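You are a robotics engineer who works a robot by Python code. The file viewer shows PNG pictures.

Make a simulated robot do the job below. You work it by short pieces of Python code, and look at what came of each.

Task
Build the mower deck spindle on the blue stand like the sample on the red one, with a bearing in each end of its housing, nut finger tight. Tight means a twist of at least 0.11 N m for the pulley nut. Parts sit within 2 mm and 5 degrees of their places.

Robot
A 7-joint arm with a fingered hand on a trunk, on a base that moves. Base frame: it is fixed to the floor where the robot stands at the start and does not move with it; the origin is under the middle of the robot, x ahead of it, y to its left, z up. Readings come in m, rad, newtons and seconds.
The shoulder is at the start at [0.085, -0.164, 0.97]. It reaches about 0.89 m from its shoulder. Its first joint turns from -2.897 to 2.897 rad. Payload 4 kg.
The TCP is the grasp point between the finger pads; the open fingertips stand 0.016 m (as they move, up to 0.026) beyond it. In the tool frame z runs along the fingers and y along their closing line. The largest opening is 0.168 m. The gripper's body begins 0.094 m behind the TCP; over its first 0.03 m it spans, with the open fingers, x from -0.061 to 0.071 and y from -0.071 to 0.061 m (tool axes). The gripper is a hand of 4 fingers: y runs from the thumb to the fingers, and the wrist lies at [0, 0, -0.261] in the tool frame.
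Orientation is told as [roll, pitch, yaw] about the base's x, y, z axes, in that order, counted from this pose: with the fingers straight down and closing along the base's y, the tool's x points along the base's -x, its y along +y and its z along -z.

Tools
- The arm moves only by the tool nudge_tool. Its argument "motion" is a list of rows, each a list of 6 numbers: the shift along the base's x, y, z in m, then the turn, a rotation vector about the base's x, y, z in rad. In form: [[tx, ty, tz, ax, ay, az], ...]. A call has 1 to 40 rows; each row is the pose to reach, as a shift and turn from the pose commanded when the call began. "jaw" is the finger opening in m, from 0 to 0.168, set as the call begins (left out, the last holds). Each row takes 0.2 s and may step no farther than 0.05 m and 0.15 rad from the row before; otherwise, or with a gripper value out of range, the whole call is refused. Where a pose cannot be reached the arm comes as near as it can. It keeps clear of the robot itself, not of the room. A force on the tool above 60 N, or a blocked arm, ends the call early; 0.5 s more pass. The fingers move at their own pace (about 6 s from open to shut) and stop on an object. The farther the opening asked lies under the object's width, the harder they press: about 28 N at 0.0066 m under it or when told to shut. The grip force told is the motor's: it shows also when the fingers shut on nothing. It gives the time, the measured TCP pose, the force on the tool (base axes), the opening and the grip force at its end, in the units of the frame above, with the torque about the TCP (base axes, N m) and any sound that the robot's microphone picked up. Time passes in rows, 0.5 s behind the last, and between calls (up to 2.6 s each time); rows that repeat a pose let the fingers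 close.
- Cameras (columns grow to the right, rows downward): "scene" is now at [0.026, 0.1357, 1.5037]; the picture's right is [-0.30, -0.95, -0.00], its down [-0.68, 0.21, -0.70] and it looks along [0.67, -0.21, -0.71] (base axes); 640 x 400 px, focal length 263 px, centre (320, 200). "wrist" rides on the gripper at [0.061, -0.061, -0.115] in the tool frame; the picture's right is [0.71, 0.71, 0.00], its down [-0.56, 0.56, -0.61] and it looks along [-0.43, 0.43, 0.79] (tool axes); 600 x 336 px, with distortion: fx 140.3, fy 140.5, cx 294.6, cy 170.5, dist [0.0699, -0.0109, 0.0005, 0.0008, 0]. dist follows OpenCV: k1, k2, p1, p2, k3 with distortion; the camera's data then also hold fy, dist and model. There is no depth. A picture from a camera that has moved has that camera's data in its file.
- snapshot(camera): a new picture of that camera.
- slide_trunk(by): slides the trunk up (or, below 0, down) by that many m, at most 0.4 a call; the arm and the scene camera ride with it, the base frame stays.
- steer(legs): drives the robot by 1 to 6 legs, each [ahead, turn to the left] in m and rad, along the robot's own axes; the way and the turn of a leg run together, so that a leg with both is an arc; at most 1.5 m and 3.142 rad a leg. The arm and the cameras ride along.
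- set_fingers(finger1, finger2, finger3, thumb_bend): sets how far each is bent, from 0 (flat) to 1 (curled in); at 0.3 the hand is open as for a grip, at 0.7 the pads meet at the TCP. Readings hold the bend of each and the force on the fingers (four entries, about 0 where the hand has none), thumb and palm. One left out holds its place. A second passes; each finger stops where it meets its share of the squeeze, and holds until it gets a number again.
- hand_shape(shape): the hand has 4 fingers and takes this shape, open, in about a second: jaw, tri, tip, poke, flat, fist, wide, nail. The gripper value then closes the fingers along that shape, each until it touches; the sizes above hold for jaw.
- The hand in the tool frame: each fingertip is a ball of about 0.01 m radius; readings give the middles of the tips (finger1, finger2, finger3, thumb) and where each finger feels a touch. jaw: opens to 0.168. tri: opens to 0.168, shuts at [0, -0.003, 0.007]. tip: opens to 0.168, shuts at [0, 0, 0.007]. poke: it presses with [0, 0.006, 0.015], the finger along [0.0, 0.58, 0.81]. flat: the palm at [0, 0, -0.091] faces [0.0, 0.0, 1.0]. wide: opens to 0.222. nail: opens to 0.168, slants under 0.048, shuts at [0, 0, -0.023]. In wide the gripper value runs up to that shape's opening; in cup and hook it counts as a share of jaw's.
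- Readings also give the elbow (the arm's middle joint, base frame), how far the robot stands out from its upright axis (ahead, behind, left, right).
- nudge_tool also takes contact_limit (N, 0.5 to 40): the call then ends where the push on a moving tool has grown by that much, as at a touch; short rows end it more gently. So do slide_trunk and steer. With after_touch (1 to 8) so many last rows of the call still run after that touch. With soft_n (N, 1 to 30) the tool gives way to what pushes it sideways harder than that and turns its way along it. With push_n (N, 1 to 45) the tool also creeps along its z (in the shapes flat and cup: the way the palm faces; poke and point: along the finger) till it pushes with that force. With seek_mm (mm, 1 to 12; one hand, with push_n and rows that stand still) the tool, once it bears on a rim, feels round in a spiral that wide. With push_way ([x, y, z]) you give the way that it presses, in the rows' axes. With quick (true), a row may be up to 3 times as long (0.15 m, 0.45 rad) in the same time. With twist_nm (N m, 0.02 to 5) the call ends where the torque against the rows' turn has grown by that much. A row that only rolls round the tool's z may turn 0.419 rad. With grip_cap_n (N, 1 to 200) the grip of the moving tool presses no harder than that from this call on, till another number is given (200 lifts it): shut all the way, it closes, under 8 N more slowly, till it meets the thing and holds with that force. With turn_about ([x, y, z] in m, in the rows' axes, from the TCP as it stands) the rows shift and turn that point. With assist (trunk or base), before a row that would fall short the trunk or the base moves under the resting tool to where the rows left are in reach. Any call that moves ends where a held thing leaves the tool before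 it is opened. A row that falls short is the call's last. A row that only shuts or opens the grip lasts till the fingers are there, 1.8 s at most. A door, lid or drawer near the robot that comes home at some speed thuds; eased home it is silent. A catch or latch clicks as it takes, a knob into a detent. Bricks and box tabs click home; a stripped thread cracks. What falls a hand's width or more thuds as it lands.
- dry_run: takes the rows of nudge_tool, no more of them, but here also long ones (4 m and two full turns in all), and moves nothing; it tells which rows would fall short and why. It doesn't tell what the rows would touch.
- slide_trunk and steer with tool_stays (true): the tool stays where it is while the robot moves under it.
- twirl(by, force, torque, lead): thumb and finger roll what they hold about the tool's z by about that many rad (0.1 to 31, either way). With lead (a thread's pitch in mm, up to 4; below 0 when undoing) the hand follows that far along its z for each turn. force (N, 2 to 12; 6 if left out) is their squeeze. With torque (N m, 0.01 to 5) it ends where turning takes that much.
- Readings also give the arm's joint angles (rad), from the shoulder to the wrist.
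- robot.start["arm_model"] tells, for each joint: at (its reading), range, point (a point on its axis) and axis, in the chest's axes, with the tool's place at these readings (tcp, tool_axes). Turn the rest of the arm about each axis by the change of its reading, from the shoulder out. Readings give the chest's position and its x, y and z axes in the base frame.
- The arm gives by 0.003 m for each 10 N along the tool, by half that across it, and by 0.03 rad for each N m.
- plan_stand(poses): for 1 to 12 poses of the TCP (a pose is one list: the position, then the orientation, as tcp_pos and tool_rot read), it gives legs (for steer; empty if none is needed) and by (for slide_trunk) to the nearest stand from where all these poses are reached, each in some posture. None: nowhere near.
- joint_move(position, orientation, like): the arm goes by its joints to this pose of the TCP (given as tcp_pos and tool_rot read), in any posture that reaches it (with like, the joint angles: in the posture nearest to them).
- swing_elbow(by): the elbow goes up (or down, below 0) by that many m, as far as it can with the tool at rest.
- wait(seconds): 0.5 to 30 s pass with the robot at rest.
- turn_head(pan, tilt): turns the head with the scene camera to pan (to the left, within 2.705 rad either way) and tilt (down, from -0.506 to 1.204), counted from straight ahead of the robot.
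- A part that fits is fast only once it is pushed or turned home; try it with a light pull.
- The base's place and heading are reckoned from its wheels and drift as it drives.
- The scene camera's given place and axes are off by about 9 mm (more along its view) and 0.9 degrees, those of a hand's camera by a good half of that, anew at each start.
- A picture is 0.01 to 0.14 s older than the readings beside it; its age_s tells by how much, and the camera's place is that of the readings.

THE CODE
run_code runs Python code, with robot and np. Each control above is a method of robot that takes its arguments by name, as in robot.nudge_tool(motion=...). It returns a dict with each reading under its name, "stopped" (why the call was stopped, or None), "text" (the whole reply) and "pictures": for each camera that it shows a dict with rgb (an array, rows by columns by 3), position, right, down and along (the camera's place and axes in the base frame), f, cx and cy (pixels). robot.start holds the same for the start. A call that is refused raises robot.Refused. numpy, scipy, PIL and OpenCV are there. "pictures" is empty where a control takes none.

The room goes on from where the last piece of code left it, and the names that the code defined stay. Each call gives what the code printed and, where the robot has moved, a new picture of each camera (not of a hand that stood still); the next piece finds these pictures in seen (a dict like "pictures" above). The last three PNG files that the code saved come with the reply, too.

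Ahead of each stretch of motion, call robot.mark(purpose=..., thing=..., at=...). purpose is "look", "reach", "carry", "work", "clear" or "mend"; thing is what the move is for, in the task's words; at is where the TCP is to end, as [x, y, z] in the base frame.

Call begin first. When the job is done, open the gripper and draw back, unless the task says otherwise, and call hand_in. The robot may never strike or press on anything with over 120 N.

Request:
begin()

```text
The code runs in /workdir/runs/start0.
t: 0.0
tcp_pos: [0.341, -0.3049, 1.1681]
tool_rot: [0.002, 0.0, -0.001]
contact_force: [-0.9, 0.0, 0.5]
wrist_torque: [0.0, 0.01, -0.02]
opening: 0.1679
grasp_force: 0.0
shape: jaw
bend: [0.3, 0.3, 0.3, 0.3]
finger forces: [0.0, 0.0, 0.1, 0.0, 0.1, 0.0]
fingertips: [[0.0934, 0.0007, 0.0074], [-0.0002, 0.0928, 0.0072], [-0.0926, 0.0, 0.0067], [-0.0009, -0.093, 0.007]]
joint angles: [1.422, -0.916, -0.024, 1.3, -0.002, 1.866, -2.075]
elbow: [0.1109, -0.1797, 1.313]
trunk travel left (down, up): [-0.533, 0.057]
robot x, y, heading: [-0.0, 0.0033, 0.0]
stands out: [0.446, 0.255, 0.267, 0.411]
chest position: [-0.0002, 0.0004, 1.0501]
chest axes: [[1.0, 0.0, 0.0], [0.0, 1.0, 0.0001], [0.0, -0.0001, 1.0]]
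head pan, tilt: [-0.305, 0.789]
at 0 s; pictures: scene, wrist
```

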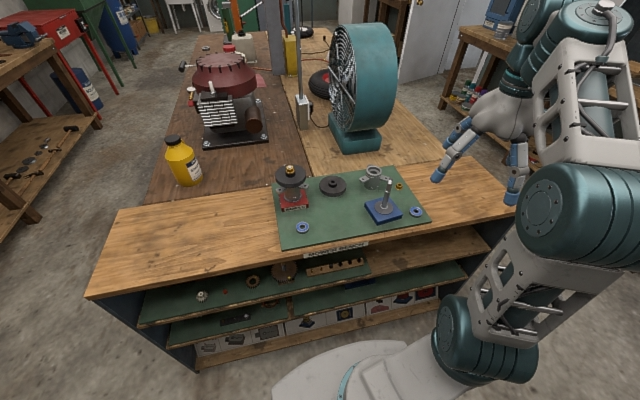

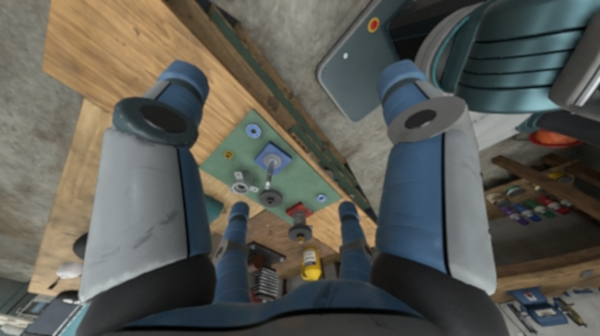

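```python
from PIL import Image
import cv2, json
st=robot.start
print({k:v for k,v in st.items() if k not in('pictures','text')})
for k,p in st['pictures'].items():
    print(k,{a:b for a,b in p.items() if a!='rgb'})
def crop(p,box,s,name):
    im=Image.fromarray(p['rgb'] if isinstance(p,dict) else p).crop(box)
    im=im.resize((im.width*s,im.height*s),Image.BICUBIC); im.save(name)
crop(st['pictures']['scene'],(260,150,450,260),6,'a.png')
crop(st['pictures']['wrist'],(190,100,360,260),6,'b.png')
```

```text
{'stopped': None, 't': 0.0, 'tcp_pos': [0.341, -0.3049, 1.1681], 'tool_rot': [0.002, 0.0, -0.001], 'contact_force': [-0.9, 0.0, 0.5], 'wrist_torque': [0.0, 0.01, -0.02], 'opening': 0.1679, 'grasp_force': 0.0, 'shape': 'jaw', 'bend': [0.3, 0.3, 0.3, 0.3], 'finger forces': [0.0, 0.0, 0.1, 0.0, 0.1, 0.0], 'fingertips': [[0.0934, 0.0007, 0.0074], [-0.0002, 0.0928, 0.0072], [-0.0926, 0.0, 0.0067], [-0.0009, -0.093, 0.007]], 'joint angles': [1.422, -0.916, -0.024, 1.3, -0.002, 1.866, -2.075], 'elbow': [0.1109, -0.1797, 1.313], 'trunk travel left (down, up)': [-0.533, 0.057], 'robot x, y, heading': [-0.0, 0.0033, 0.0], 'stands out': [0.446, 0.255, 0.267, 0.411], 'chest position': [-0.0002, 0.0004, 1.0501], 'chest axes': [[1.0, 0.0, 0.0], [0.0, 1.0, 0.0001], [0.0, -0.0001, 1.0]], 'head pan, tilt': [-0.305, 0.789], 'arm_model': {'at': [1.42244, -0.9163, -0.02443, 1.29957, -0.00175, 1.86646, -2.0752], 'range': [[-2.86234, 2.86234], [-2.35619, 2.35619], [-1.46608, 2.05949], [0.03491, 2.56563], [-1.46608, 1.46608], [-2.00713, 2.00713], [-3.00197, 3.00197]], 'point': [[0.06, 0.0001, -0.1597], [0.0846, -0.1641, -0.0797], [0.0846, -0.1641, 0.0001], [0.1104, -0.1784, 0.2631], [0.2782, -0.2714, 0.3592], [0.3409, -0.306, 0.381], [0.3409, -0.3061, 0.311]], 'axis': [[0.0, -0.0001, -1.0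], [0.0, -0.0001, -1.0], [0.4848, 0.8746, -0.0001], [0.4848, 0.8746, -0.0001], [0.2548, -0.1413, -0.9566], [0.4833, 0.8754, -0.0006], [-0.0002, -0.0006, -1.0]], 'slides': [False, False, False, False, False, False, False], 'tcp': [0.3409, -0.3062, 0.1202], 'tool_axes': [[-1.0, 0.0001, 0.0002], [0.0001, 1.0, -0.0006], [-0.0002, -0.0006, -1.0]]}}
scene {'position': array([0.026 , 0.1357, 1.5037]), 'right': array([-3.010e-01, -9.536e-01, -1.000e-04]), 'down': array([-0.6766,  0.2136, -0.7046]), 'along': array([ 0.672 , -0.2121, -0.7096]), 'f': 263.2, 'cx': 320.0, 'cy': 200.0, 'age_s': 0.081}
wrist {'position': array([ 0.2801, -0.3662,  1.285 ]), 'right': array([-7.072e-01,  7.070e-01, -1.000e-04]), 'down': array([0.5585, 0.5589, 0.613 ]), 'along': array([ 0.4333,  0.4334, -0.7902]), 'f': 140.3, 'cx': 294.6, 'cy': 170.5, 'fy': 140.5, 'dist': array([ 0.0699, -0.0109,  0.0005,  0.0008,  0.    ]), 'model': 'radial', 'age_s': 0.111}
at 0 s; pictures: a.png, b.png
```

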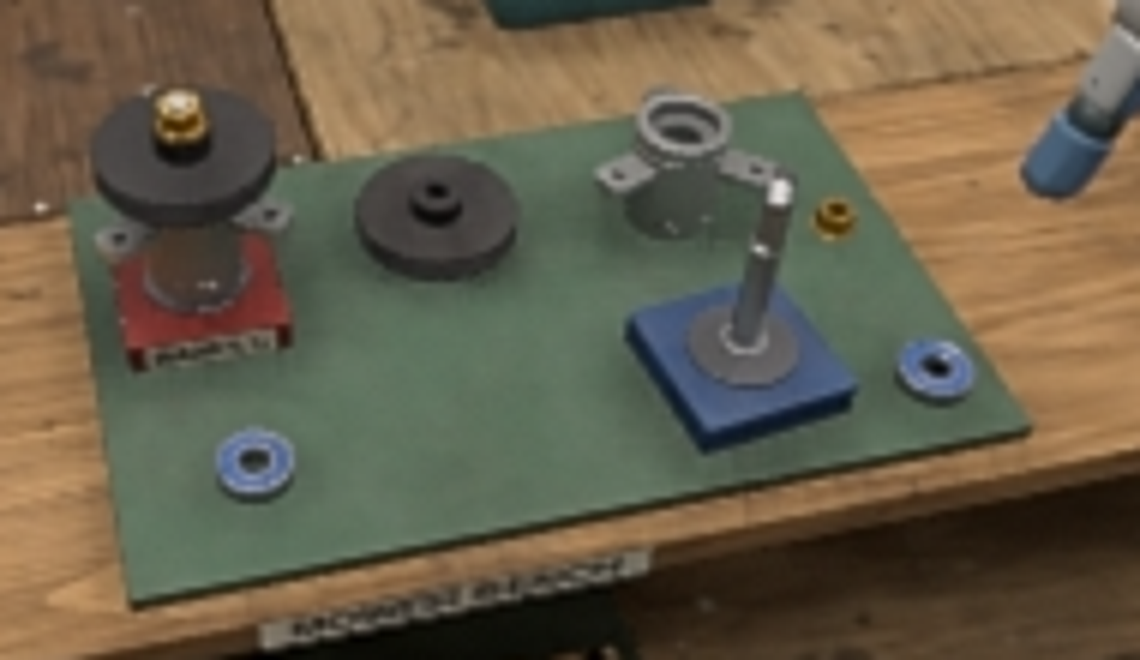

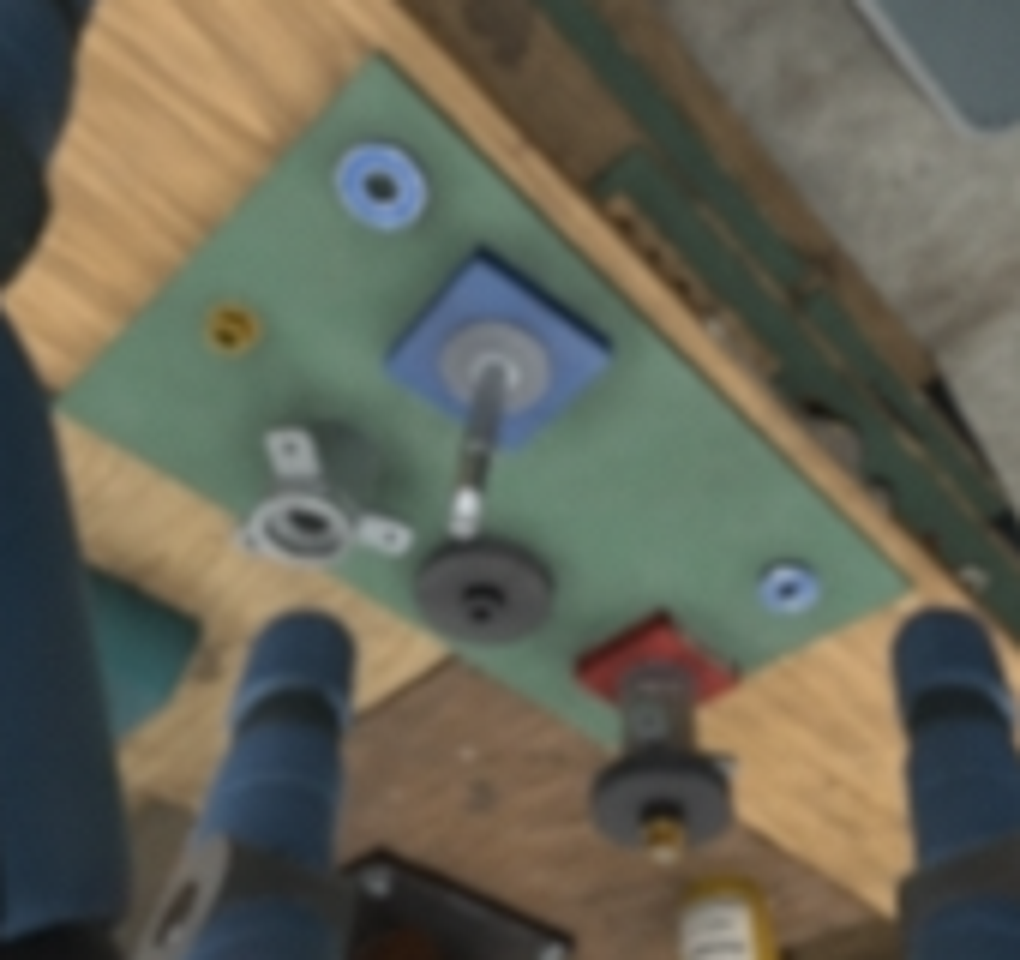

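```python
def ray(p,u,v):
    if 'dist' in p:
        K=np.array([[p['f'],0,p['cx']],[0,p['fy'],p['cy']],[0,0,1.]])
        x,y=cv2.undistortPointsIter(np.array([[[u,v]]],float),K,np.array(p['dist']),None,None,(3,100,1e-10))[0,0]
    else:
        x,y=(u-p['cx'])/p['f'],(v-p['cy'])/p['f']
    d=x*np.array(p['right'])+y*np.array(p['down'])+np.array(p['along'])
    return np.array(p['position']),d/np.linalg.norm(d)
def proj(p,X):
    X=np.atleast_2d(X)-np.array(p['position'])
    c=np.stack([X@p['right'],X@p['down'],X@p['along']],1)
    x=c[:,0]/c[:,2];y=c[:,1]/c[:,2]
    if 'dist' in p:
        k1,k2,p1,p2,k3=p['dist'];r=x*x+y*y;g=1+k1*r+k2*r*r+k3*r**3
        x,y=x*g+2*p1*x*y+p2*(r+2*x*x),y*g+p1*(r+2*y*y)+2*p2*x*y
    return np.stack([x*p['f']+p['cx'],y*p.get('fy',p['f'])+p['cy']],1)
def tri(rs):
    A=np.zeros((3,3));b=np.zeros(3)
    for o,d in rs:
        M=np.eye(3)-np.outer(d,d);A+=M;b+=M@o
    X=np.linalg.solve(A,b)
    return X,[np.linalg.norm(np.cross(X-o,d)) for o,d in rs]
def onz(p,u,v,z):
    o,d=ray(p,u,v);return o+d*(z-o[2])/d[2]
np.set_printoptions(precision=4,suppress=True,linewidth=150)
def avg(cam,n=8):
    ps=[robot.snapshot(camera=cam)['pictures'][cam] for i in range(n)]
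    p=dict(ps[-1]);p['rgb']=np.mean([q['rgb'].astype(float) for q in ps],0).round().astype(np.uint8);return p
S0=avg('scene');W0=avg('wrist')
print(S0['position'],W0['position'])
pts={'b1':((936,367),(380,187)),'b2':((254,460),(789,589)),'nut':((835,212),(231,329)),'hous':((683,121),(300,527)),'pul':((436,190),(481,606)),'shafttop':((781,186),(463,522)),'flange':((743,345),(494,371)),'m1':((1030,428),(380,52)),'m2':((800,90),(57,408)),'m3':((131,602),(912,583)),'samp':((179,100),(665,853))}
for k,(a,b) in pts.items():
    X,e=tri([ray(S0,260+a[0]/6-.5,150+a[1]/6-.5),ray(W0,190+b[0]/6-.5,100+b[1]/6-.5)])
    print(k,X,np.array(e))
crop(S0,(265,155,355,245),11,'a.png')
crop(S0,(350,155,440,235),11,'b.png')
crop(W0,(190,100,360,260),6,'c.png')
```

```text
[0.026  0.1357 1.5037] [ 0.2801 -0.3662  1.285 ]
b1 [ 0.4883 -0.3371  0.8687] [0.0015 0.0015]
b2 [0.5241 0.0362 0.883 ] [0.0001 0.0001]
nut [ 0.6165 -0.3475  0.8698] [0.0016 0.0016]
hous [ 0.6564 -0.2565  0.9325] [0.0028 0.0028]
pul [ 0.6783 -0.1148  0.8959] [0.0006 0.0006]
shafttop [ 0.5197 -0.2302  1.006 ] [0.0053 0.0053]
flange [ 0.5205 -0.2326  0.8892] [0.003 0.003]
m1 [ 0.4431 -0.3731  0.8525] [0.0008 0.0008]
m2 [ 0.7381 -0.3907  0.8661] [0.0045 0.0045]
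m3 [0.4689 0.1116 0.866 ] [0.0017 0.0017]
samp [0.6492 0.035  1.0204] [0.002 0.002]
at 0 s; pictures: a.png, b.png, c.png
```

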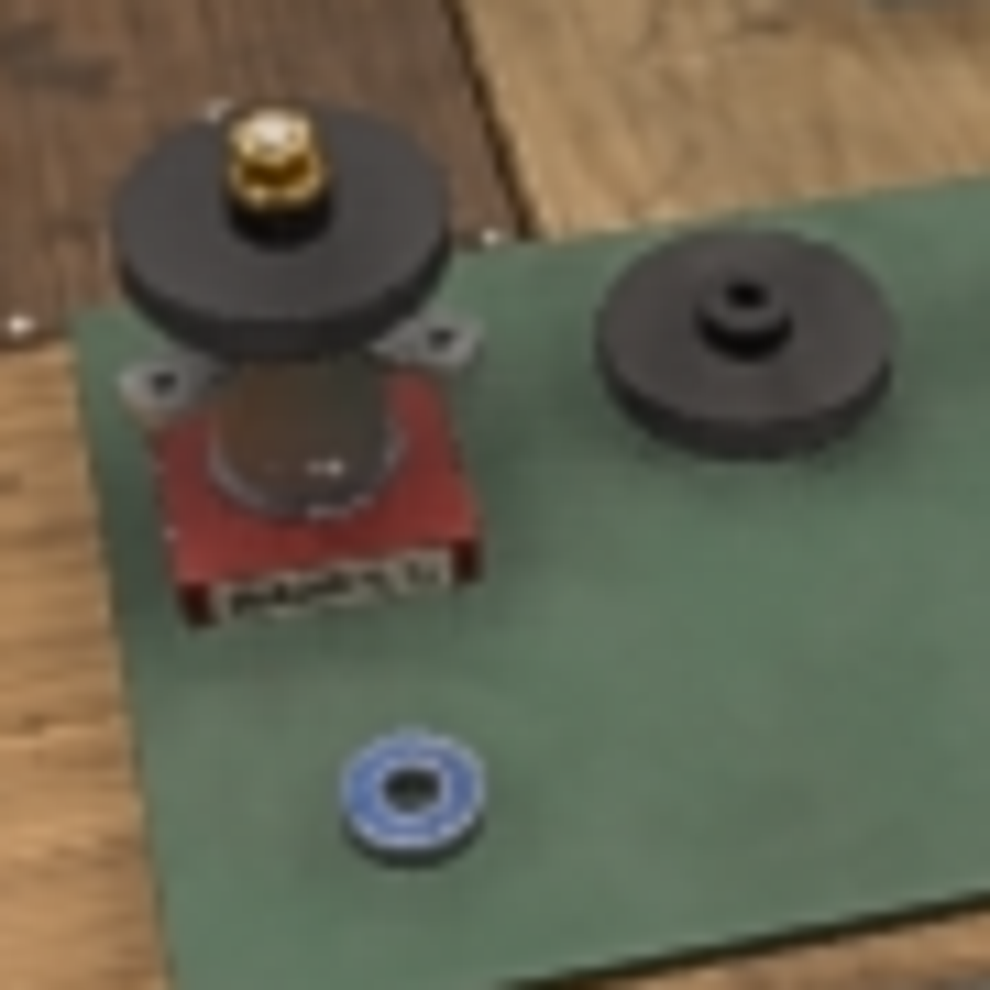

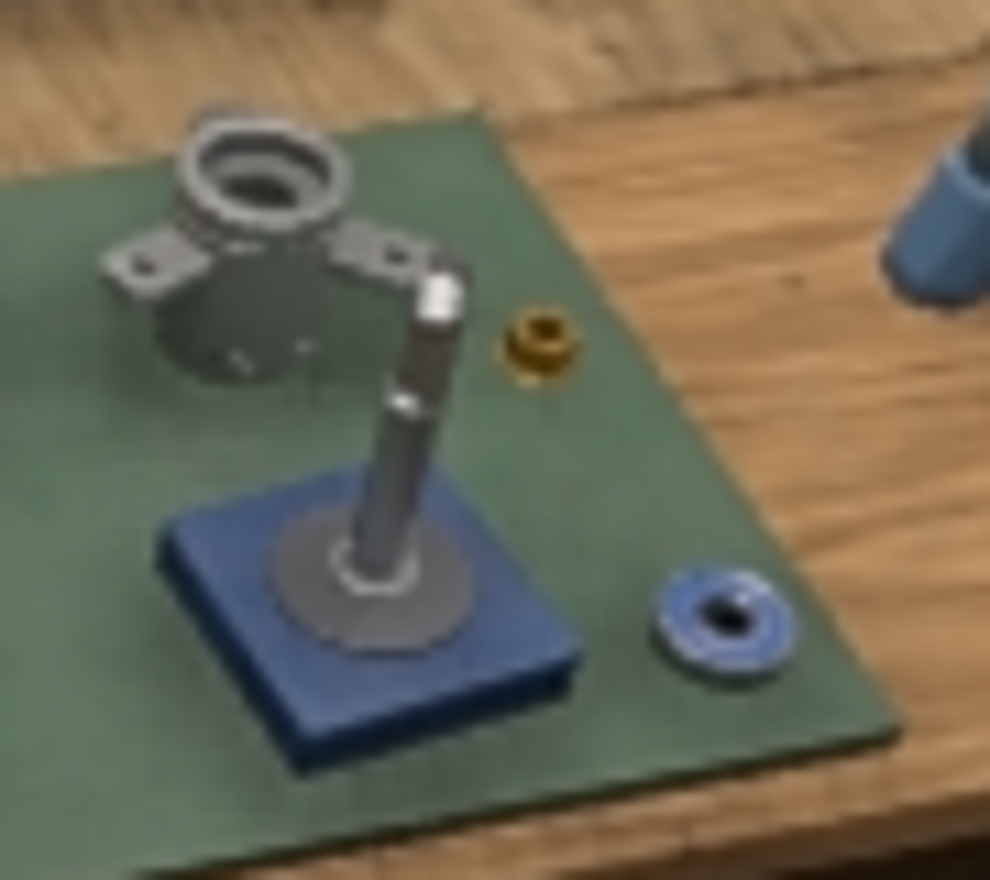

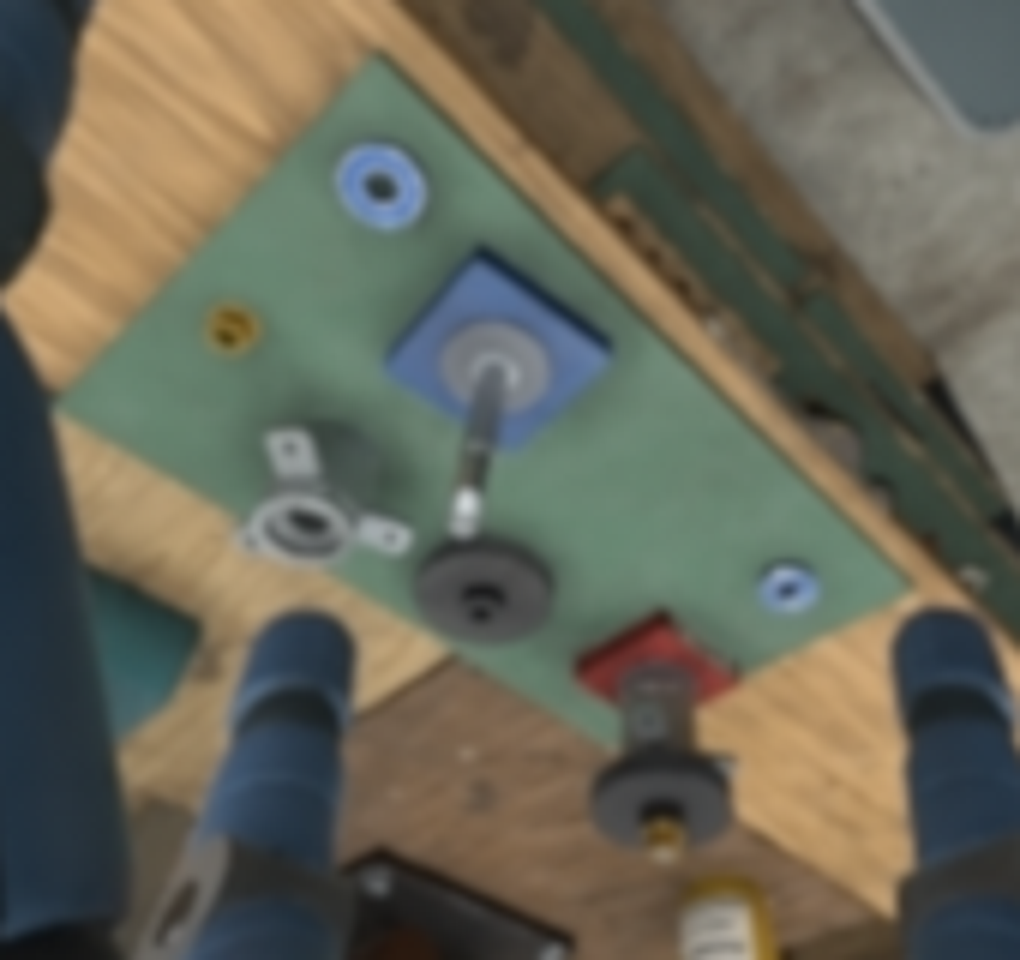

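```python
from scipy.spatial.transform import Rotation as Rot
from scipy.optimize import least_squares
p0=np.array(st['tcp_pos'])
for name,P in dict(b1=[0.488,-0.337,0.885],shaft=[0.52,-0.231,1.12],hous=[0.656,-0.257,0.94],hous2=[0.656,-0.257,1.1],b2=[0.524,0.036,0.885],pul=[0.678,-0.115,0.885],nut=[0.617,-0.348,0.87]).items():
    r=robot.dry_run(motion=[list(np.array(P)-p0)+[0,0,0]])
    print(name,r['text'])
```

```text
b1 every row is in reach
fingertips at the last pose, as now bent (base frame): [[0.395, -0.338, 0.879], [0.488, -0.245, 0.879], [0.581, -0.338, 0.879], [0.488, -0.431, 0.88]]
shaft every row is in reach
fingertips at the last pose, as now bent (base frame): [[0.427, -0.232, 1.114], [0.52, -0.139, 1.114], [0.613, -0.232, 1.114], [0.52, -0.325, 1.115]]
hous every row is in reach
fingertips at the last pose, as now bent (base frame): [[0.563, -0.258, 0.934], [0.656, -0.165, 0.934], [0.749, -0.258, 0.934], [0.656, -0.351, 0.935]]
hous2 would fall short: row 1 (row 1: joint 6 at its end (1 is at the shoulder); short by 0.037 m and 0.0 rad; the last pose is in reach with the trunk moved by 0.05 m; with assist the robot looks for a place from which the rows are in reach)
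fingertips at the last pose, as now bent (base frame): [[0.563, -0.258, 1.094], [0.656, -0.165, 1.094], [0.749, -0.258, 1.094], [0.656, -0.351, 1.095]]
b2 every row is in reach
fingertips at the last pose, as now bent (base frame): [[0.431, 0.035, 0.879], [0.524, 0.128, 0.879], [0.617, 0.035, 0.879], [0.524, -0.058, 0.88]]
pul every row is in reach
fingertips at the last pose, as now bent (base frame): [[0.585, -0.116, 0.879], [0.678, -0.023, 0.879], [0.771, -0.116, 0.879], [0.678, -0.209, 0.88]]
nut every row is in reach
fingertips at the last pose, as now bent (base frame): [[0.524, -0.349, 0.864], [0.617, -0.256, 0.864], [0.71, -0.349, 0.864], [0.617, -0.442, 0.865]]
at 0 s; pictures: scene, wrist
```

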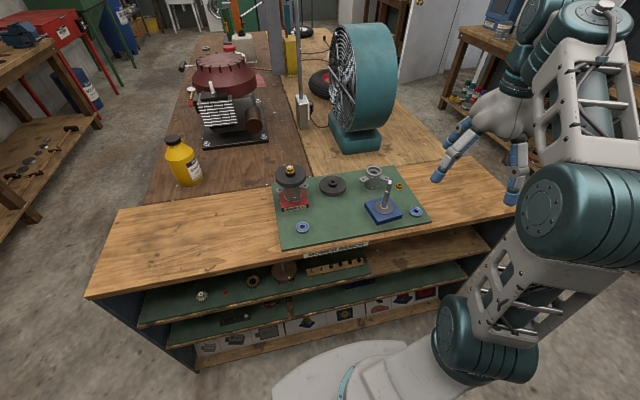

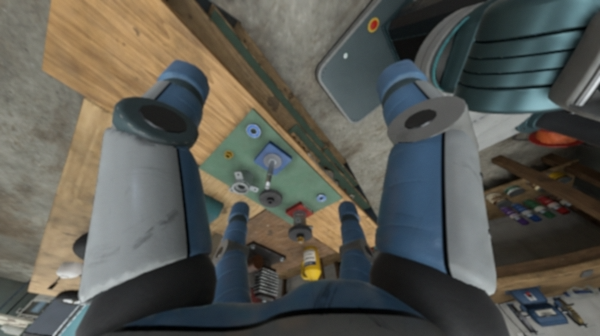

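```python
R0=np.diag([-1.,1,-1])
def Rof(rpy): return Rot.from_euler('xyz',rpy)
C={'p':np.array([0.3411,-0.3052,1.170]),'R':Rot.identity()}
LOG=[]
def show(r,full=False):
    LOG.append(r)
    if full: print(r['text']);return
    print({k:r.get(k) for k in ['stopped','t','tcp_pos','tool_rot','contact_force','wrist_torque','opening','grasp_force','finger forces','fingertips','joint angles','chest position']})
    known=set(st.keys())
    ex={k:v for k,v in r.items() if k not in known}
    if ex: print(ex)
def path(wps,R=None,v=0.15,w=0.5,n=None,blend=0.03):
    pts=[C['p']]+[np.array(x,float) for x in wps]
    d=[pts[0]]
    for i in range(1,len(pts)-1):
        a,b,c=pts[i-1:i+2];la=np.linalg.norm(b-a);lc=np.linalg.norm(c-b)
        s=b+(a-b)/la*min(blend,la/2);e=b+(c-b)/lc*min(blend,lc/2)
        d+=[(1-t)**2*s+2*t*(1-t)*b+t*t*e for t in np.linspace(0,1,12)]
    d.append(pts[-1]);d=np.array(d)
    L=np.r_[0,np.cumsum(np.linalg.norm(np.diff(d,axis=0),axis=1))]
    rv=np.zeros(3) if R is None else (R*C['R'].inv()).as_rotvec()
    if n is None: n=int(max(2,np.ceil(L[-1]/v/0.2),np.ceil(np.linalg.norm(rv)/w/0.2)))
    t=np.arange(1,n+1)/n; s=0.3*t+0.7*(3*t*t-2*t**3)
    return [list(np.array([np.interp(x*L[-1],L,d[:,k]) for k in range(3)])-C['p'])+list(rv*x) for x in s]
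def run(rows,full=False,**kw):
    r=robot.nudge_tool(motion=[[float(x) for x in q] for q in rows],**kw)
    if r['stopped'] or 'push_n' in kw or 'soft_n' in kw:
        C['p']=np.array(r['tcp_pos']);C['R']=Rof(r['tool_rot'])
    else:
        C['p']=C['p']+np.array(rows[-1][:3]);C['R']=Rot.from_rotvec(rows[-1][3:])*C['R']
    show(r,full);print('cmd',C['p'],C['R'].as_euler('xyz'));return r
def go(wps,R=None,v=0.15,w=0.5,n=None,blend=0.03,hold=0,**kw):
    rows=path(wps,R,v,w,n,blend);rows+= [rows[-1]]*hold
    return run(rows,**kw)
V={0:(W0,S0,st)}
def views(k,r,n=6):
    V[k]=(avg('wrist',n),avg('scene',n),r);return V[k][:2]
robot.mark(purpose='reach',thing='lower bearing',at=[0.488,-0.337,0.885])
r=go([[0.47,-0.335,1.03]],jaw=0.12,v=0.12)
W,S=views(1,r)
print(W['position'])
crop(W,(130,30,470,300),4,'a.png')
```

```text
{'stopped': None, 't': 2.2, 'tcp_pos': [0.4694, -0.337, 1.0286], 'tool_rot': [0.002, 0.002, -0.001], 'contact_force': [-0.6, -0.7, -0.3], 'wrist_torque': [0.0, -0.04, 0.02], 'opening': 0.1192, 'grasp_force': 0.1, 'finger forces': [0.0, 0.0, 0.1, 0.1, 0.0, 0.1], 'fingertips': [[0.0688, 0.0008, 0.0069], [0.0003, 0.069, 0.0074], [-0.0694, 0.0002, 0.0067], [0.0004, -0.0688, 0.0065]], 'joint angles': [1.302, -0.852, 0.323, 1.36, 0.002, 1.459, -2.023], 'chest position': [-0.0003, 0.0004, 1.0501]}
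{"joints allow a turn about the tool's z of": [5.236, -2.094]}
cmd [ 0.47  -0.335  1.03 ] [0. 0. 0.]
[ 0.4093 -0.3958  1.1441]
at 2 s; pictures: scene, wrist, a.png
```

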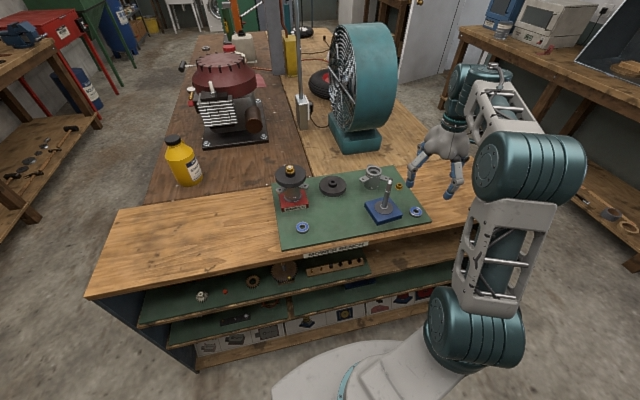

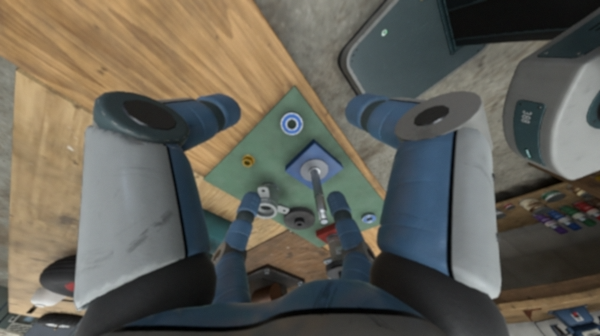

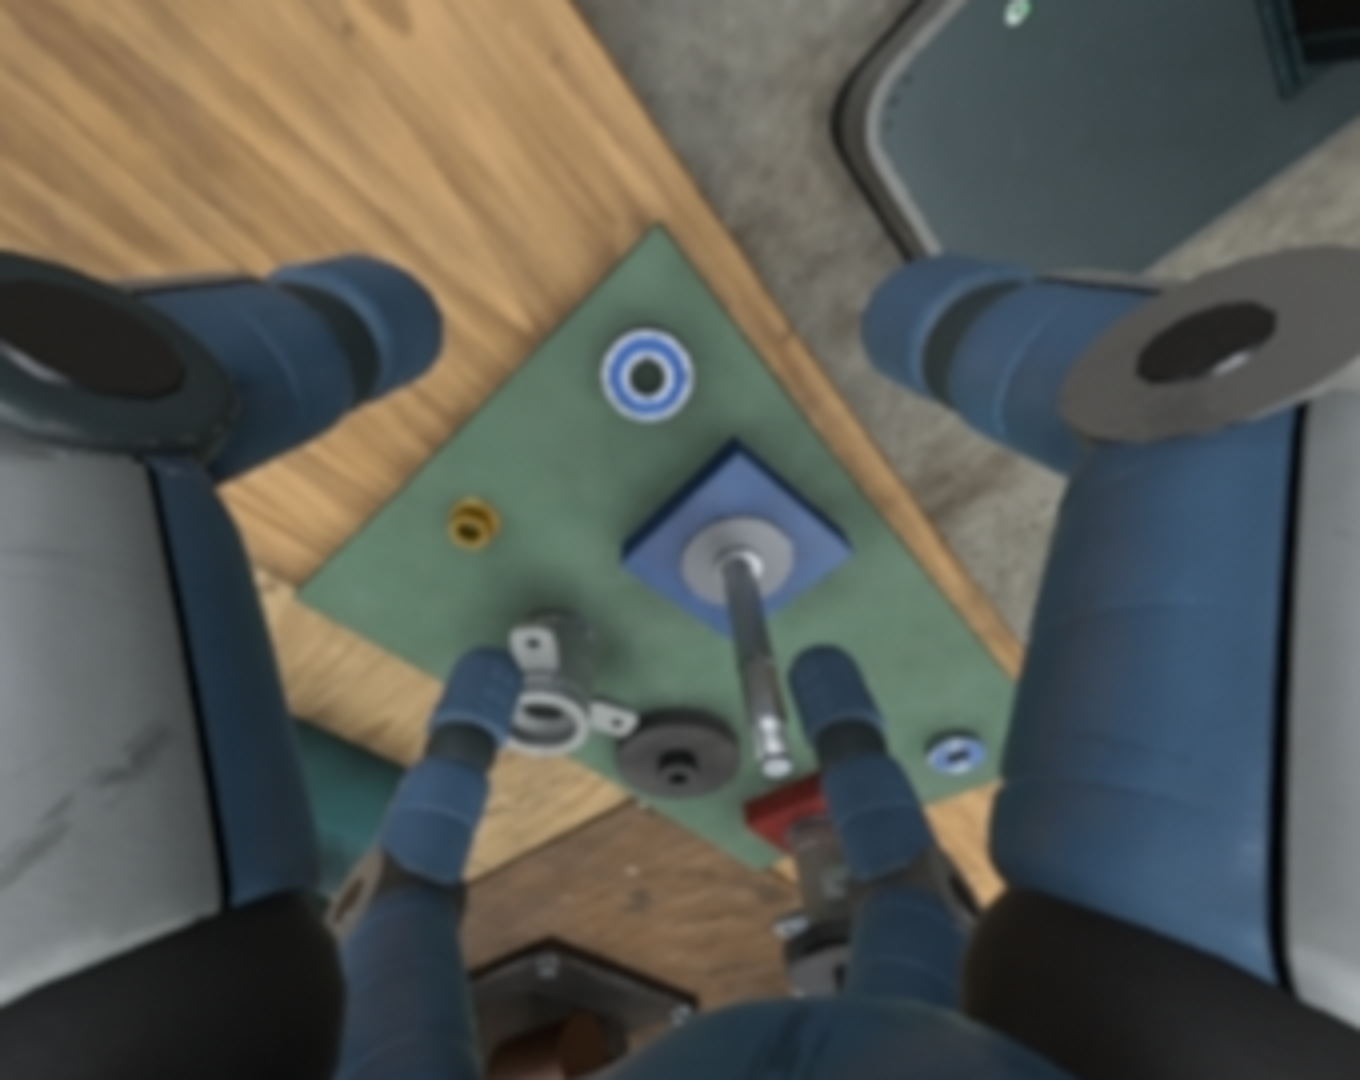

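```python
def c0(b): return (190+b[0]/6-.5,100+b[1]/6-.5)
def c1(b): return (130+b[0]/4-.5,30+b[1]/4-.5)
obs={k:{0:c0(v[1])} for k,v in pts.items()}
for k,b in dict(b1=(647,376),b2=(957,754),nut=(470,530),hous=(543,722),pul=(678,777),shafttop=(775,766),flange=(738,562),m1=(659,222),m2=(296,596)).items():
    obs[k][1]=c1(b)
    X,e=tri([ray(V[i][0],*uv) for i,uv in obs[k].items()]);print(k,X,np.array(e))
print(W['right'],W['down'],W['along'])
crop(W,(230,100,350,240),8,'a.png')
```

```text
b1 [ 0.4736 -0.339   0.9011] [0. 0.]
b2 [0.5186 0.0274 0.8914] [0.0005 0.0005]
nut [ 0.5954 -0.3484  0.9001] [0.0012 0.0012]
hous [ 0.628  -0.2647  0.9611] [0.0011 0.0011]
pul [ 0.6576 -0.1286  0.9184] [0.001 0.001]
shafttop [ 0.508  -0.2388  1.0279] [0.0004 0.0004]
flange [ 0.5072 -0.2408  0.9141] [0.0014 0.0014]
m1 [ 0.4324 -0.3728  0.8792] [0.0001 0.0001]
m2 [ 0.7386 -0.3902  0.8709] [0.0008 0.0008]
[-0.7067  0.7075  0.0024] [0.5602 0.5575 0.6127] [ 0.4322  0.4342 -0.7904]
at 2 s; pictures: a.png
```

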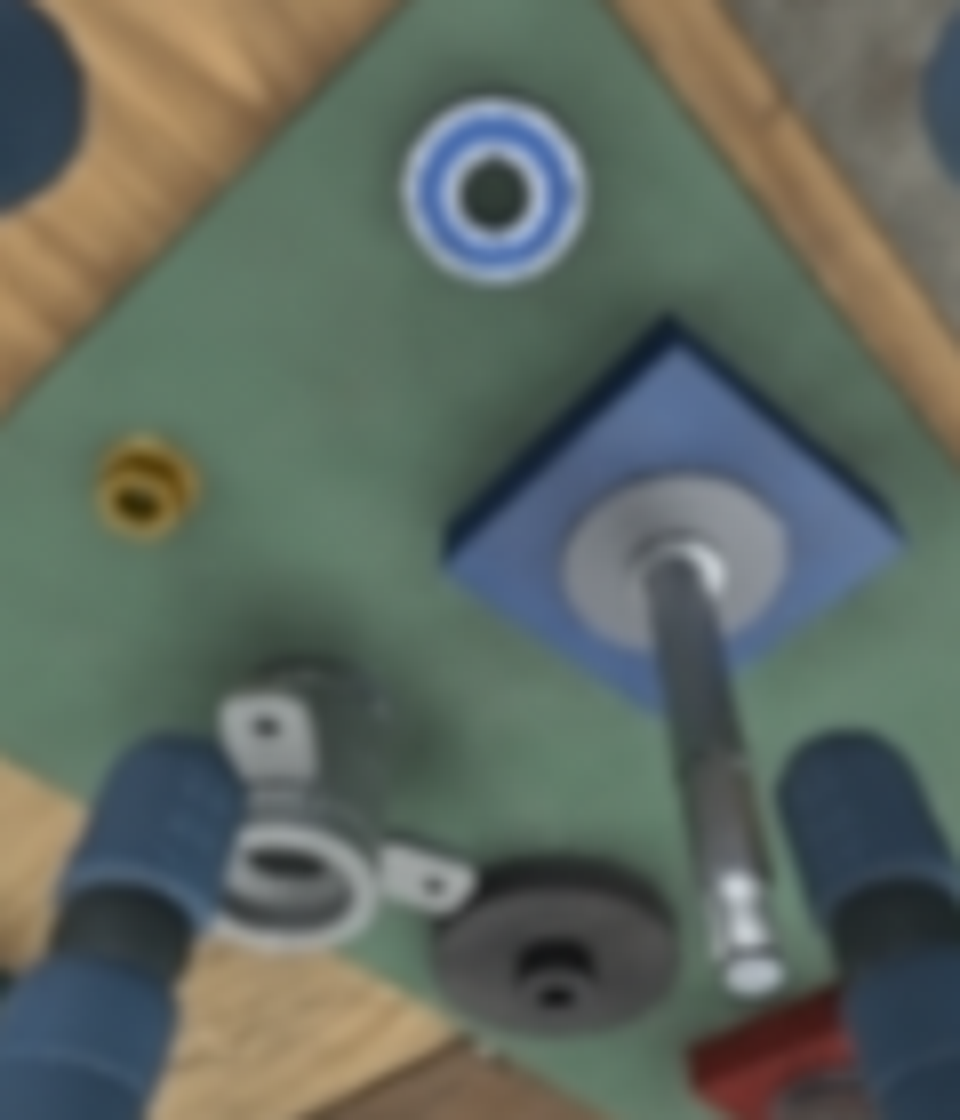

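```python
# nominal wrist mount
t_nom=np.array([0.061,-0.061,-0.115])
al=np.array([-0.4333,0.4333,0.7902]);al/=np.linalg.norm(al);ri=np.array([1,1,0])/2**.5;do=np.cross(al,ri)
M_nom=np.stack([ri,do,al],1);print(M_nom.T)
def tool_of(p):
    Rc=np.stack([p['right'],p['down'],p['along']],1);Rt=Rot.from_matrix(Rc@M_nom.T).as_matrix()
    return np.array(p['position'])-Rt@t_nom,Rt
for i in V:
    P,Rt=tool_of(V[i][0]);print(P,Rot.from_matrix(Rt@R0).as_euler('xyz'),V[i][2]['tcp_pos'],V[i][2]['tool_rot'])
def sphere_outline(p,c,r,n=40):
    d=c-p['position'];L=np.linalg.norm(d);d/=L
    a=np.cross(d,[0,0,1.]);a/=np.linalg.norm(a);b=np.cross(d,a)
    rr=r*np.sqrt(1-r*r/L/L);cc=c-d*r*r/L
    t=np.linspace(0,2*np.pi,n);return cc+rr*(np.outer(np.cos(t),a)+np.outer(np.sin(t),b))
def circ(c,r,n=60,Rm=np.eye(3)):
    t=np.linspace(0,2*np.pi,n);return np.array(c)+r*np.stack([np.cos(t),np.sin(t),0*t],1)@Rm.T
def overlay(p,curves,box,s,name,gamma=1):
    im=Image.fromarray(p['rgb']).crop(box);im=np.array(im.resize((im.width*s,im.height*s),Image.BICUBIC))
    im=(255*(im/255.)**gamma).astype(np.uint8)
    for cu in curves:
        uv=(proj(p,cu)+.5-np.array(box[:2]))*s-.5
        cv2.polylines(im,[np.round(uv*16).astype(np.int32)],False,(255,0,0),1,cv2.LINE_AA,4)
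    Image.fromarray(im).save(name);return im
def tips(i):
    P,Rt=tool_of(V[i][0]);rad=np.mean([np.hypot(*t[:2]) for t in V[i][2]['fingertips']])
    return [P+Rt@np.array([rad*a,rad*b,0.007]) for a,b in [(1,0),(0,1),(-1,0),(0,-1)]]
overlay(V[1][0],[sphere_outline(V[1][0],c,0.0095) for c in tips(1)],(190,70,400,230),6,'a.png')
overlay(V[0][0],[sphere_outline(V[0][0],c,0.0095) for c in tips(0)],(140,40,450,240),4,'b.png')
overlay(V[1][1],[sphere_outline(V[1][1],c,0.0095) for c in tips(1)],(390,130,490,210),10,'c.png');
```

```text
[[ 0.7071  0.7071  0.    ]
 [-0.5588  0.5588 -0.6128]
 [-0.4333  0.4333  0.7902]]
[ 0.3411 -0.3052  1.17  ] [ 0.     -0.0002  0.0002] [0.341, -0.3049, 1.1681] [0.002, 0.0, -0.001]
[ 0.4701 -0.3347  1.0291] [ 0.0015  0.0018 -0.0006] [0.4694, -0.337, 1.0286] [0.002, 0.002, -0.001]
at 2 s; pictures: a.png, b.png, c.png
```

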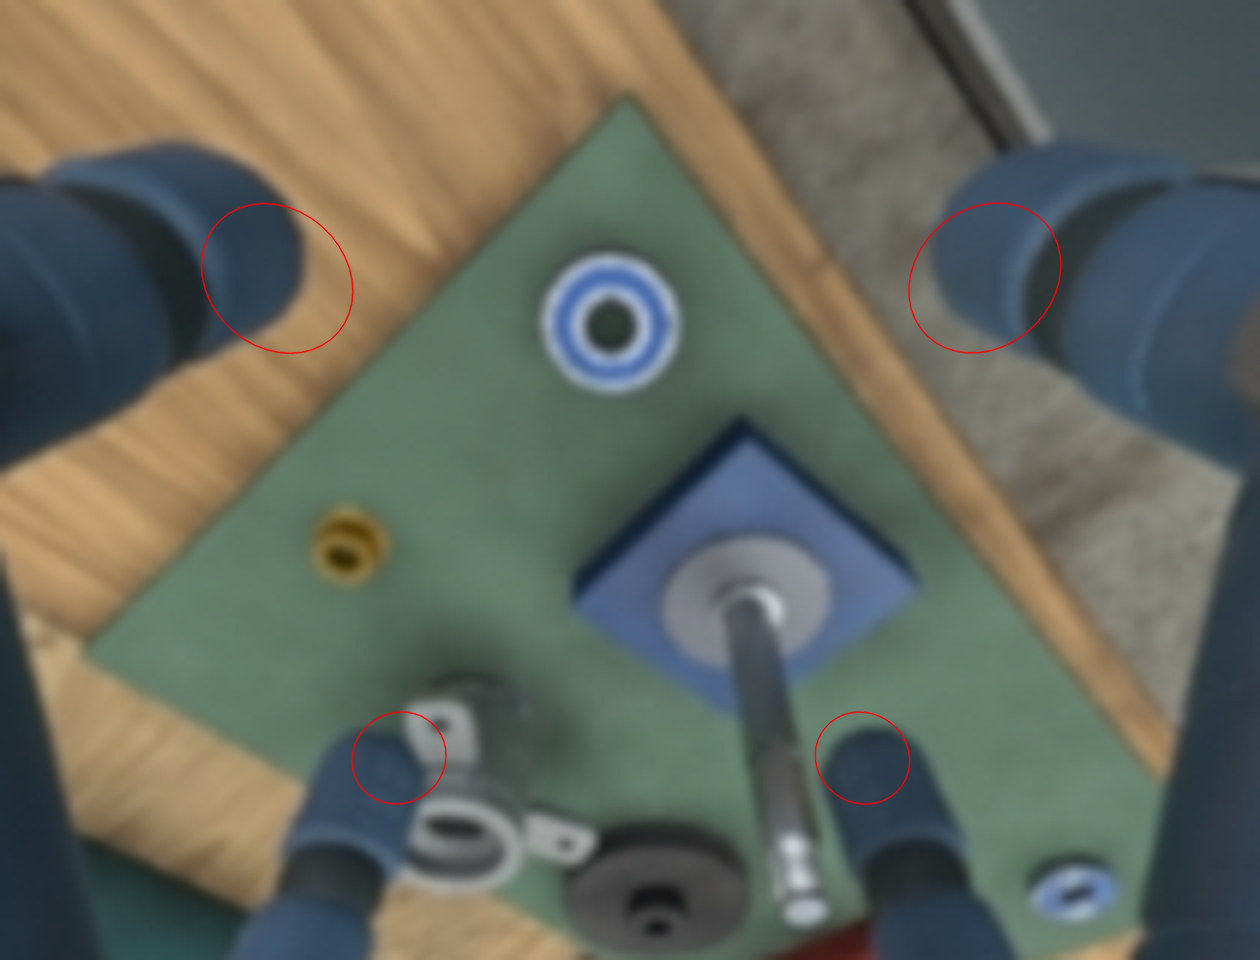

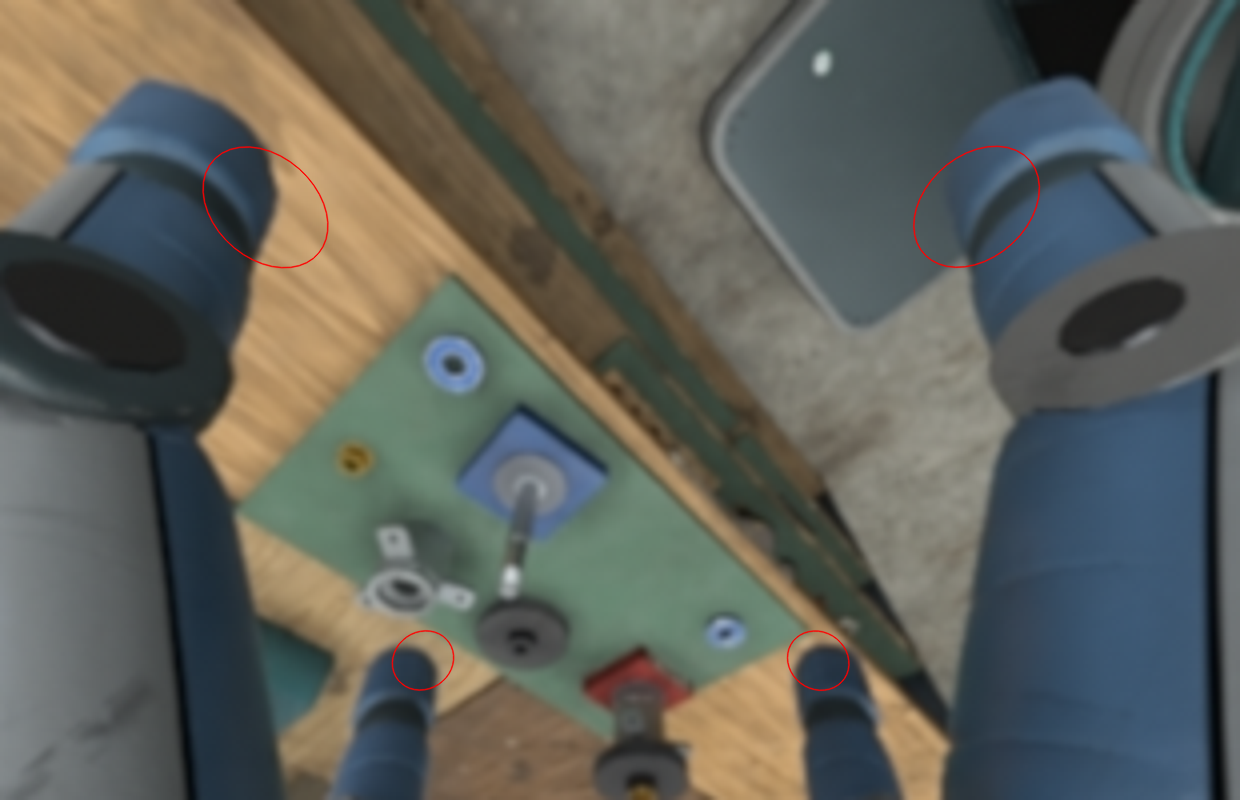

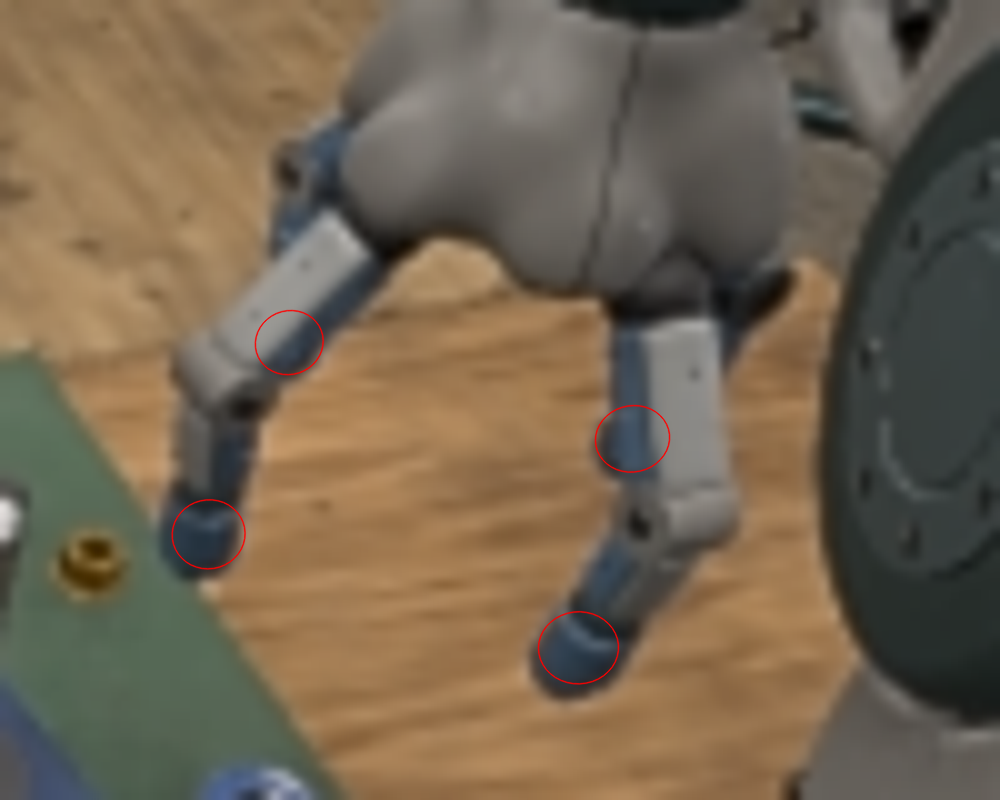

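```python
def wcam(p,x):
    P,Rt=tool_of(p);Rc=Rt@M_nom@Rot.from_rotvec(x[3:6]).as_matrix()
    q=dict(p);q['position']=P+Rt@(t_nom+M_nom@x[:3]);q['right'],q['down'],q['along']=Rc.T
    if len(x)>6: q['f']=p['f']*(1+x[6]);q['fy']=p['fy']*(1+x[6])
    return q
def scam(p,x):
    Rc0=np.stack([p['right'],p['down'],p['along']],1);Rc=Rc0@Rot.from_rotvec(x[3:6]).as_matrix()
    q=dict(p);q['position']=p['position']+Rc0@x[:3];q['right'],q['down'],q['along']=Rc.T
    if len(x)>6: q['f']=p['f']*(1+x[6])
    return q
sobs={k:(260+v[0][0]/6-.5,150+v[0][1]/6-.5) for k,v in pts.items()}
sobs['shafttop']=(350+442/11-.5,155+274/11-.5);sobs['nut']=(350+543/11-.5,155+329/11-.5);sobs['flange']=(350+374/11-.5,155+574/11-.5)
obs['flange'][0]=c0((495,368));obs['flange'][1]=(230+675/8-.5,100+562/8-.5)
names=list(obs)
tipW={0:{2:(140+407/4-.5,40+674/4-.5),1:(140+826/4-.5,40+673/4-.5)},1:{2:(190+374/6-.5,70+775/6-.5),1:(190+872/6-.5,70+774/6-.5),3:(190+226/6-.5,70+250/6-.5),0:(190+1010/6-.5,70+250/6-.5)}}
tipS={1:{1:(390+197/10-.5,130+545/10-.5),0:(390+570/10-.5,130+660/10-.5)}}
def res(x):
    w=x[:7];s=x[7:14];X=dict(zip(names,x[14:].reshape(-1,3)));r=[]
    wc={i:wcam(V[i][0],w) for i in V};sc=scam(S0,s)
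    for k in names:
        for i,uv in obs[k].items(): r+=list((proj(wc[i],X[k])[0]-uv)/0.4)
        if k in sobs: r+=list((proj(sc,X[k])[0]-sobs[k])/0.4)
    for i in tipW:
        for j,uv in tipW[i].items(): r+=list((proj(wc[i],tips(i)[j])[0]-uv)/(1.2 if j in(1,2) else 2.5))
    for i in tipS:
        for j,uv in tipS[i].items(): r+=list((proj(sc,tips(i)[j])[0]-uv)/1.0)
    r+=list(w/[.003,.003,.006,.006,.006,.006,.01])+list(s/[.005,.005,.01,.01,.01,.01,.01])
    r+=[(X['b1'][2]-X['b2'][2])/.0003,(X['m1'][2]-X['m2'][2])/.0005,(X['m1'][2]-X['m3'][2])/.0005]+list((X['shafttop']-X['flange'])[:2]/.0005)
    return np.array(r)
x0=np.r_[np.zeros(14),np.concatenate([tri([ray(S0,*sobs[k]),ray(W0,*obs[k][0])])[0] for k in names])]
def solve():
    global sol,WX,SX,XX
    sol=least_squares(res,x0,x_scale=0.01);sd=np.sqrt(np.diag(np.linalg.inv(sol.jac.T@sol.jac)))
    WX=sol.x[:7];SX=sol.x[7:14];XX=dict(zip(names,sol.x[14:].reshape(-1,3)))
    print('cost',2*sol.cost,len(sol.fun)-len(sol.x));print(WX,sd[:7]);print(SX,sd[7:14])
    for i,k in enumerate(names): print(k,XX[k],sd[14+3*i:17+3*i])
solve();print(sol.fun.round(1))
```

```text
cost 45.67981007037098 50
[ 0.0012 -0.002   0.0124 -0.0057  0.0029  0.0046  0.0006] [0.0008 0.0008 0.0015 0.0029 0.0032 0.0035 0.0062]
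[ 0.0061 -0.006  -0.0018 -0.0057 -0.002  -0.0081  0.0063] [0.0038 0.0033 0.0069 0.0041 0.0048 0.0043 0.0081]
b1 [ 0.4788 -0.3309  0.8855] [0.0012 0.001  0.0019]
b2 [0.5219 0.0313 0.8855] [0.002  0.0029 0.0019]
nut [ 0.603  -0.3406  0.8855] [0.0022 0.0011 0.0027]
hous [ 0.6426 -0.2527  0.9416] [0.0021 0.0015 0.002 ]
pul [ 0.6689 -0.1155  0.9035] [0.0023 0.0023 0.0022]
shafttop [ 0.5129 -0.231   1.0162] [0.0011 0.0012 0.0012]
flange [ 0.5128 -0.2314  0.8985] [0.0011 0.0013 0.0019]
m1 [ 0.4356 -0.3655  0.8712] [0.0011 0.0011 0.0022]
m2 [ 0.7278 -0.3836  0.8714] [0.0027 0.0013 0.0023]
m3 [0.4668 0.1056 0.8711] [0.0025 0.0033 0.0023]
samp [0.6455 0.0313 1.0205] [0.0031 0.003  0.0023]
[ 0.5 -0.6 -0.1  0.2 -0.  -0.5 -0.6 -0.7  0.2  0.4 -0.2  0.1 -0.7  1.3  0.2 -0.5  0.2  0.7  1.8  0.4 -1.4  0.3  0.6  0.7  0.1  1.5 -0.1 -0.7  0.3
  0.2  0.2  0.4  0.3 -1.3  1.1 -2.2  0.6 -0.6 -0.3  1.  -1.2  0.4 -0.9  0.   0.6  0.3  0.5  0.1 -0.  -1.5 -0.3  0.1 -1.6  0.2  0.3  0.7  0.4 -0.
  0.1 -0.1 -0.  -0.1 -0.5  0.   0.1 -0.2  0.1  0.1 -0.1 -0.1 -0.2  0.2  0.1  0.   0.1  0.3 -0.3  0.6  0.4 -0.7  2.1 -1.   0.5  0.8  0.1  1.2 -1.2
 -0.2 -0.6 -0.2 -0.8  0.6 -0.  -0.4  0.2  0.3  0.7]
at 2 s; pictures: none, as the robot has not moved
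```

```python
robot.mark(purpose='reach',thing='lower bearing',at=[0.479,-0.331,0.888])
r=go([[0.479,-0.331,0.925]],jaw=0.066,v=0.07)
W,S=views(2,r)
print(tool_of(W)[0])
overlay(wcam(W,WX),[circ(XX['b1'],0.02),circ(XX['flange'],0.03),circ(XX['shafttop'],0.006),circ(XX['nut'],0.008)],(170,70,430,300),5,'a.png');
crop(S,(350,130,470,240),8,'b.png')
```

```text
{'stopped': None, 't': 4.2, 'tcp_pos': [0.4789, -0.332, 0.9241], 'tool_rot': [0.002, 0.002, -0.001], 'contact_force': [0.6, 0.0, -0.2], 'wrist_torque': [-0.01, -0.01, -0.01], 'opening': 0.0654, 'grasp_force': 0.0, 'finger forces': [0.0, 0.0, 0.1, 0.1, 0.0, 0.1], 'fingertips': [[0.042, 0.0001, 0.0066], [0.0002, 0.0424, 0.0071], [-0.0412, 0.0004, 0.0072], [-0.0003, -0.042, 0.0062]], 'joint angles': [1.335, -0.915, 0.428, 1.578, 0.002, 1.138, -1.991], 'chest position': [-0.0002, 0.0004, 1.0501]}
{"joints allow a turn about the tool's z of": [5.236, -1.047]}
cmd [ 0.479 -0.331  0.925] [0. 0. 0.]
[ 0.4799 -0.3294  0.9241]
at 4 s; pictures: scene, wrist, a.png, b.png
```

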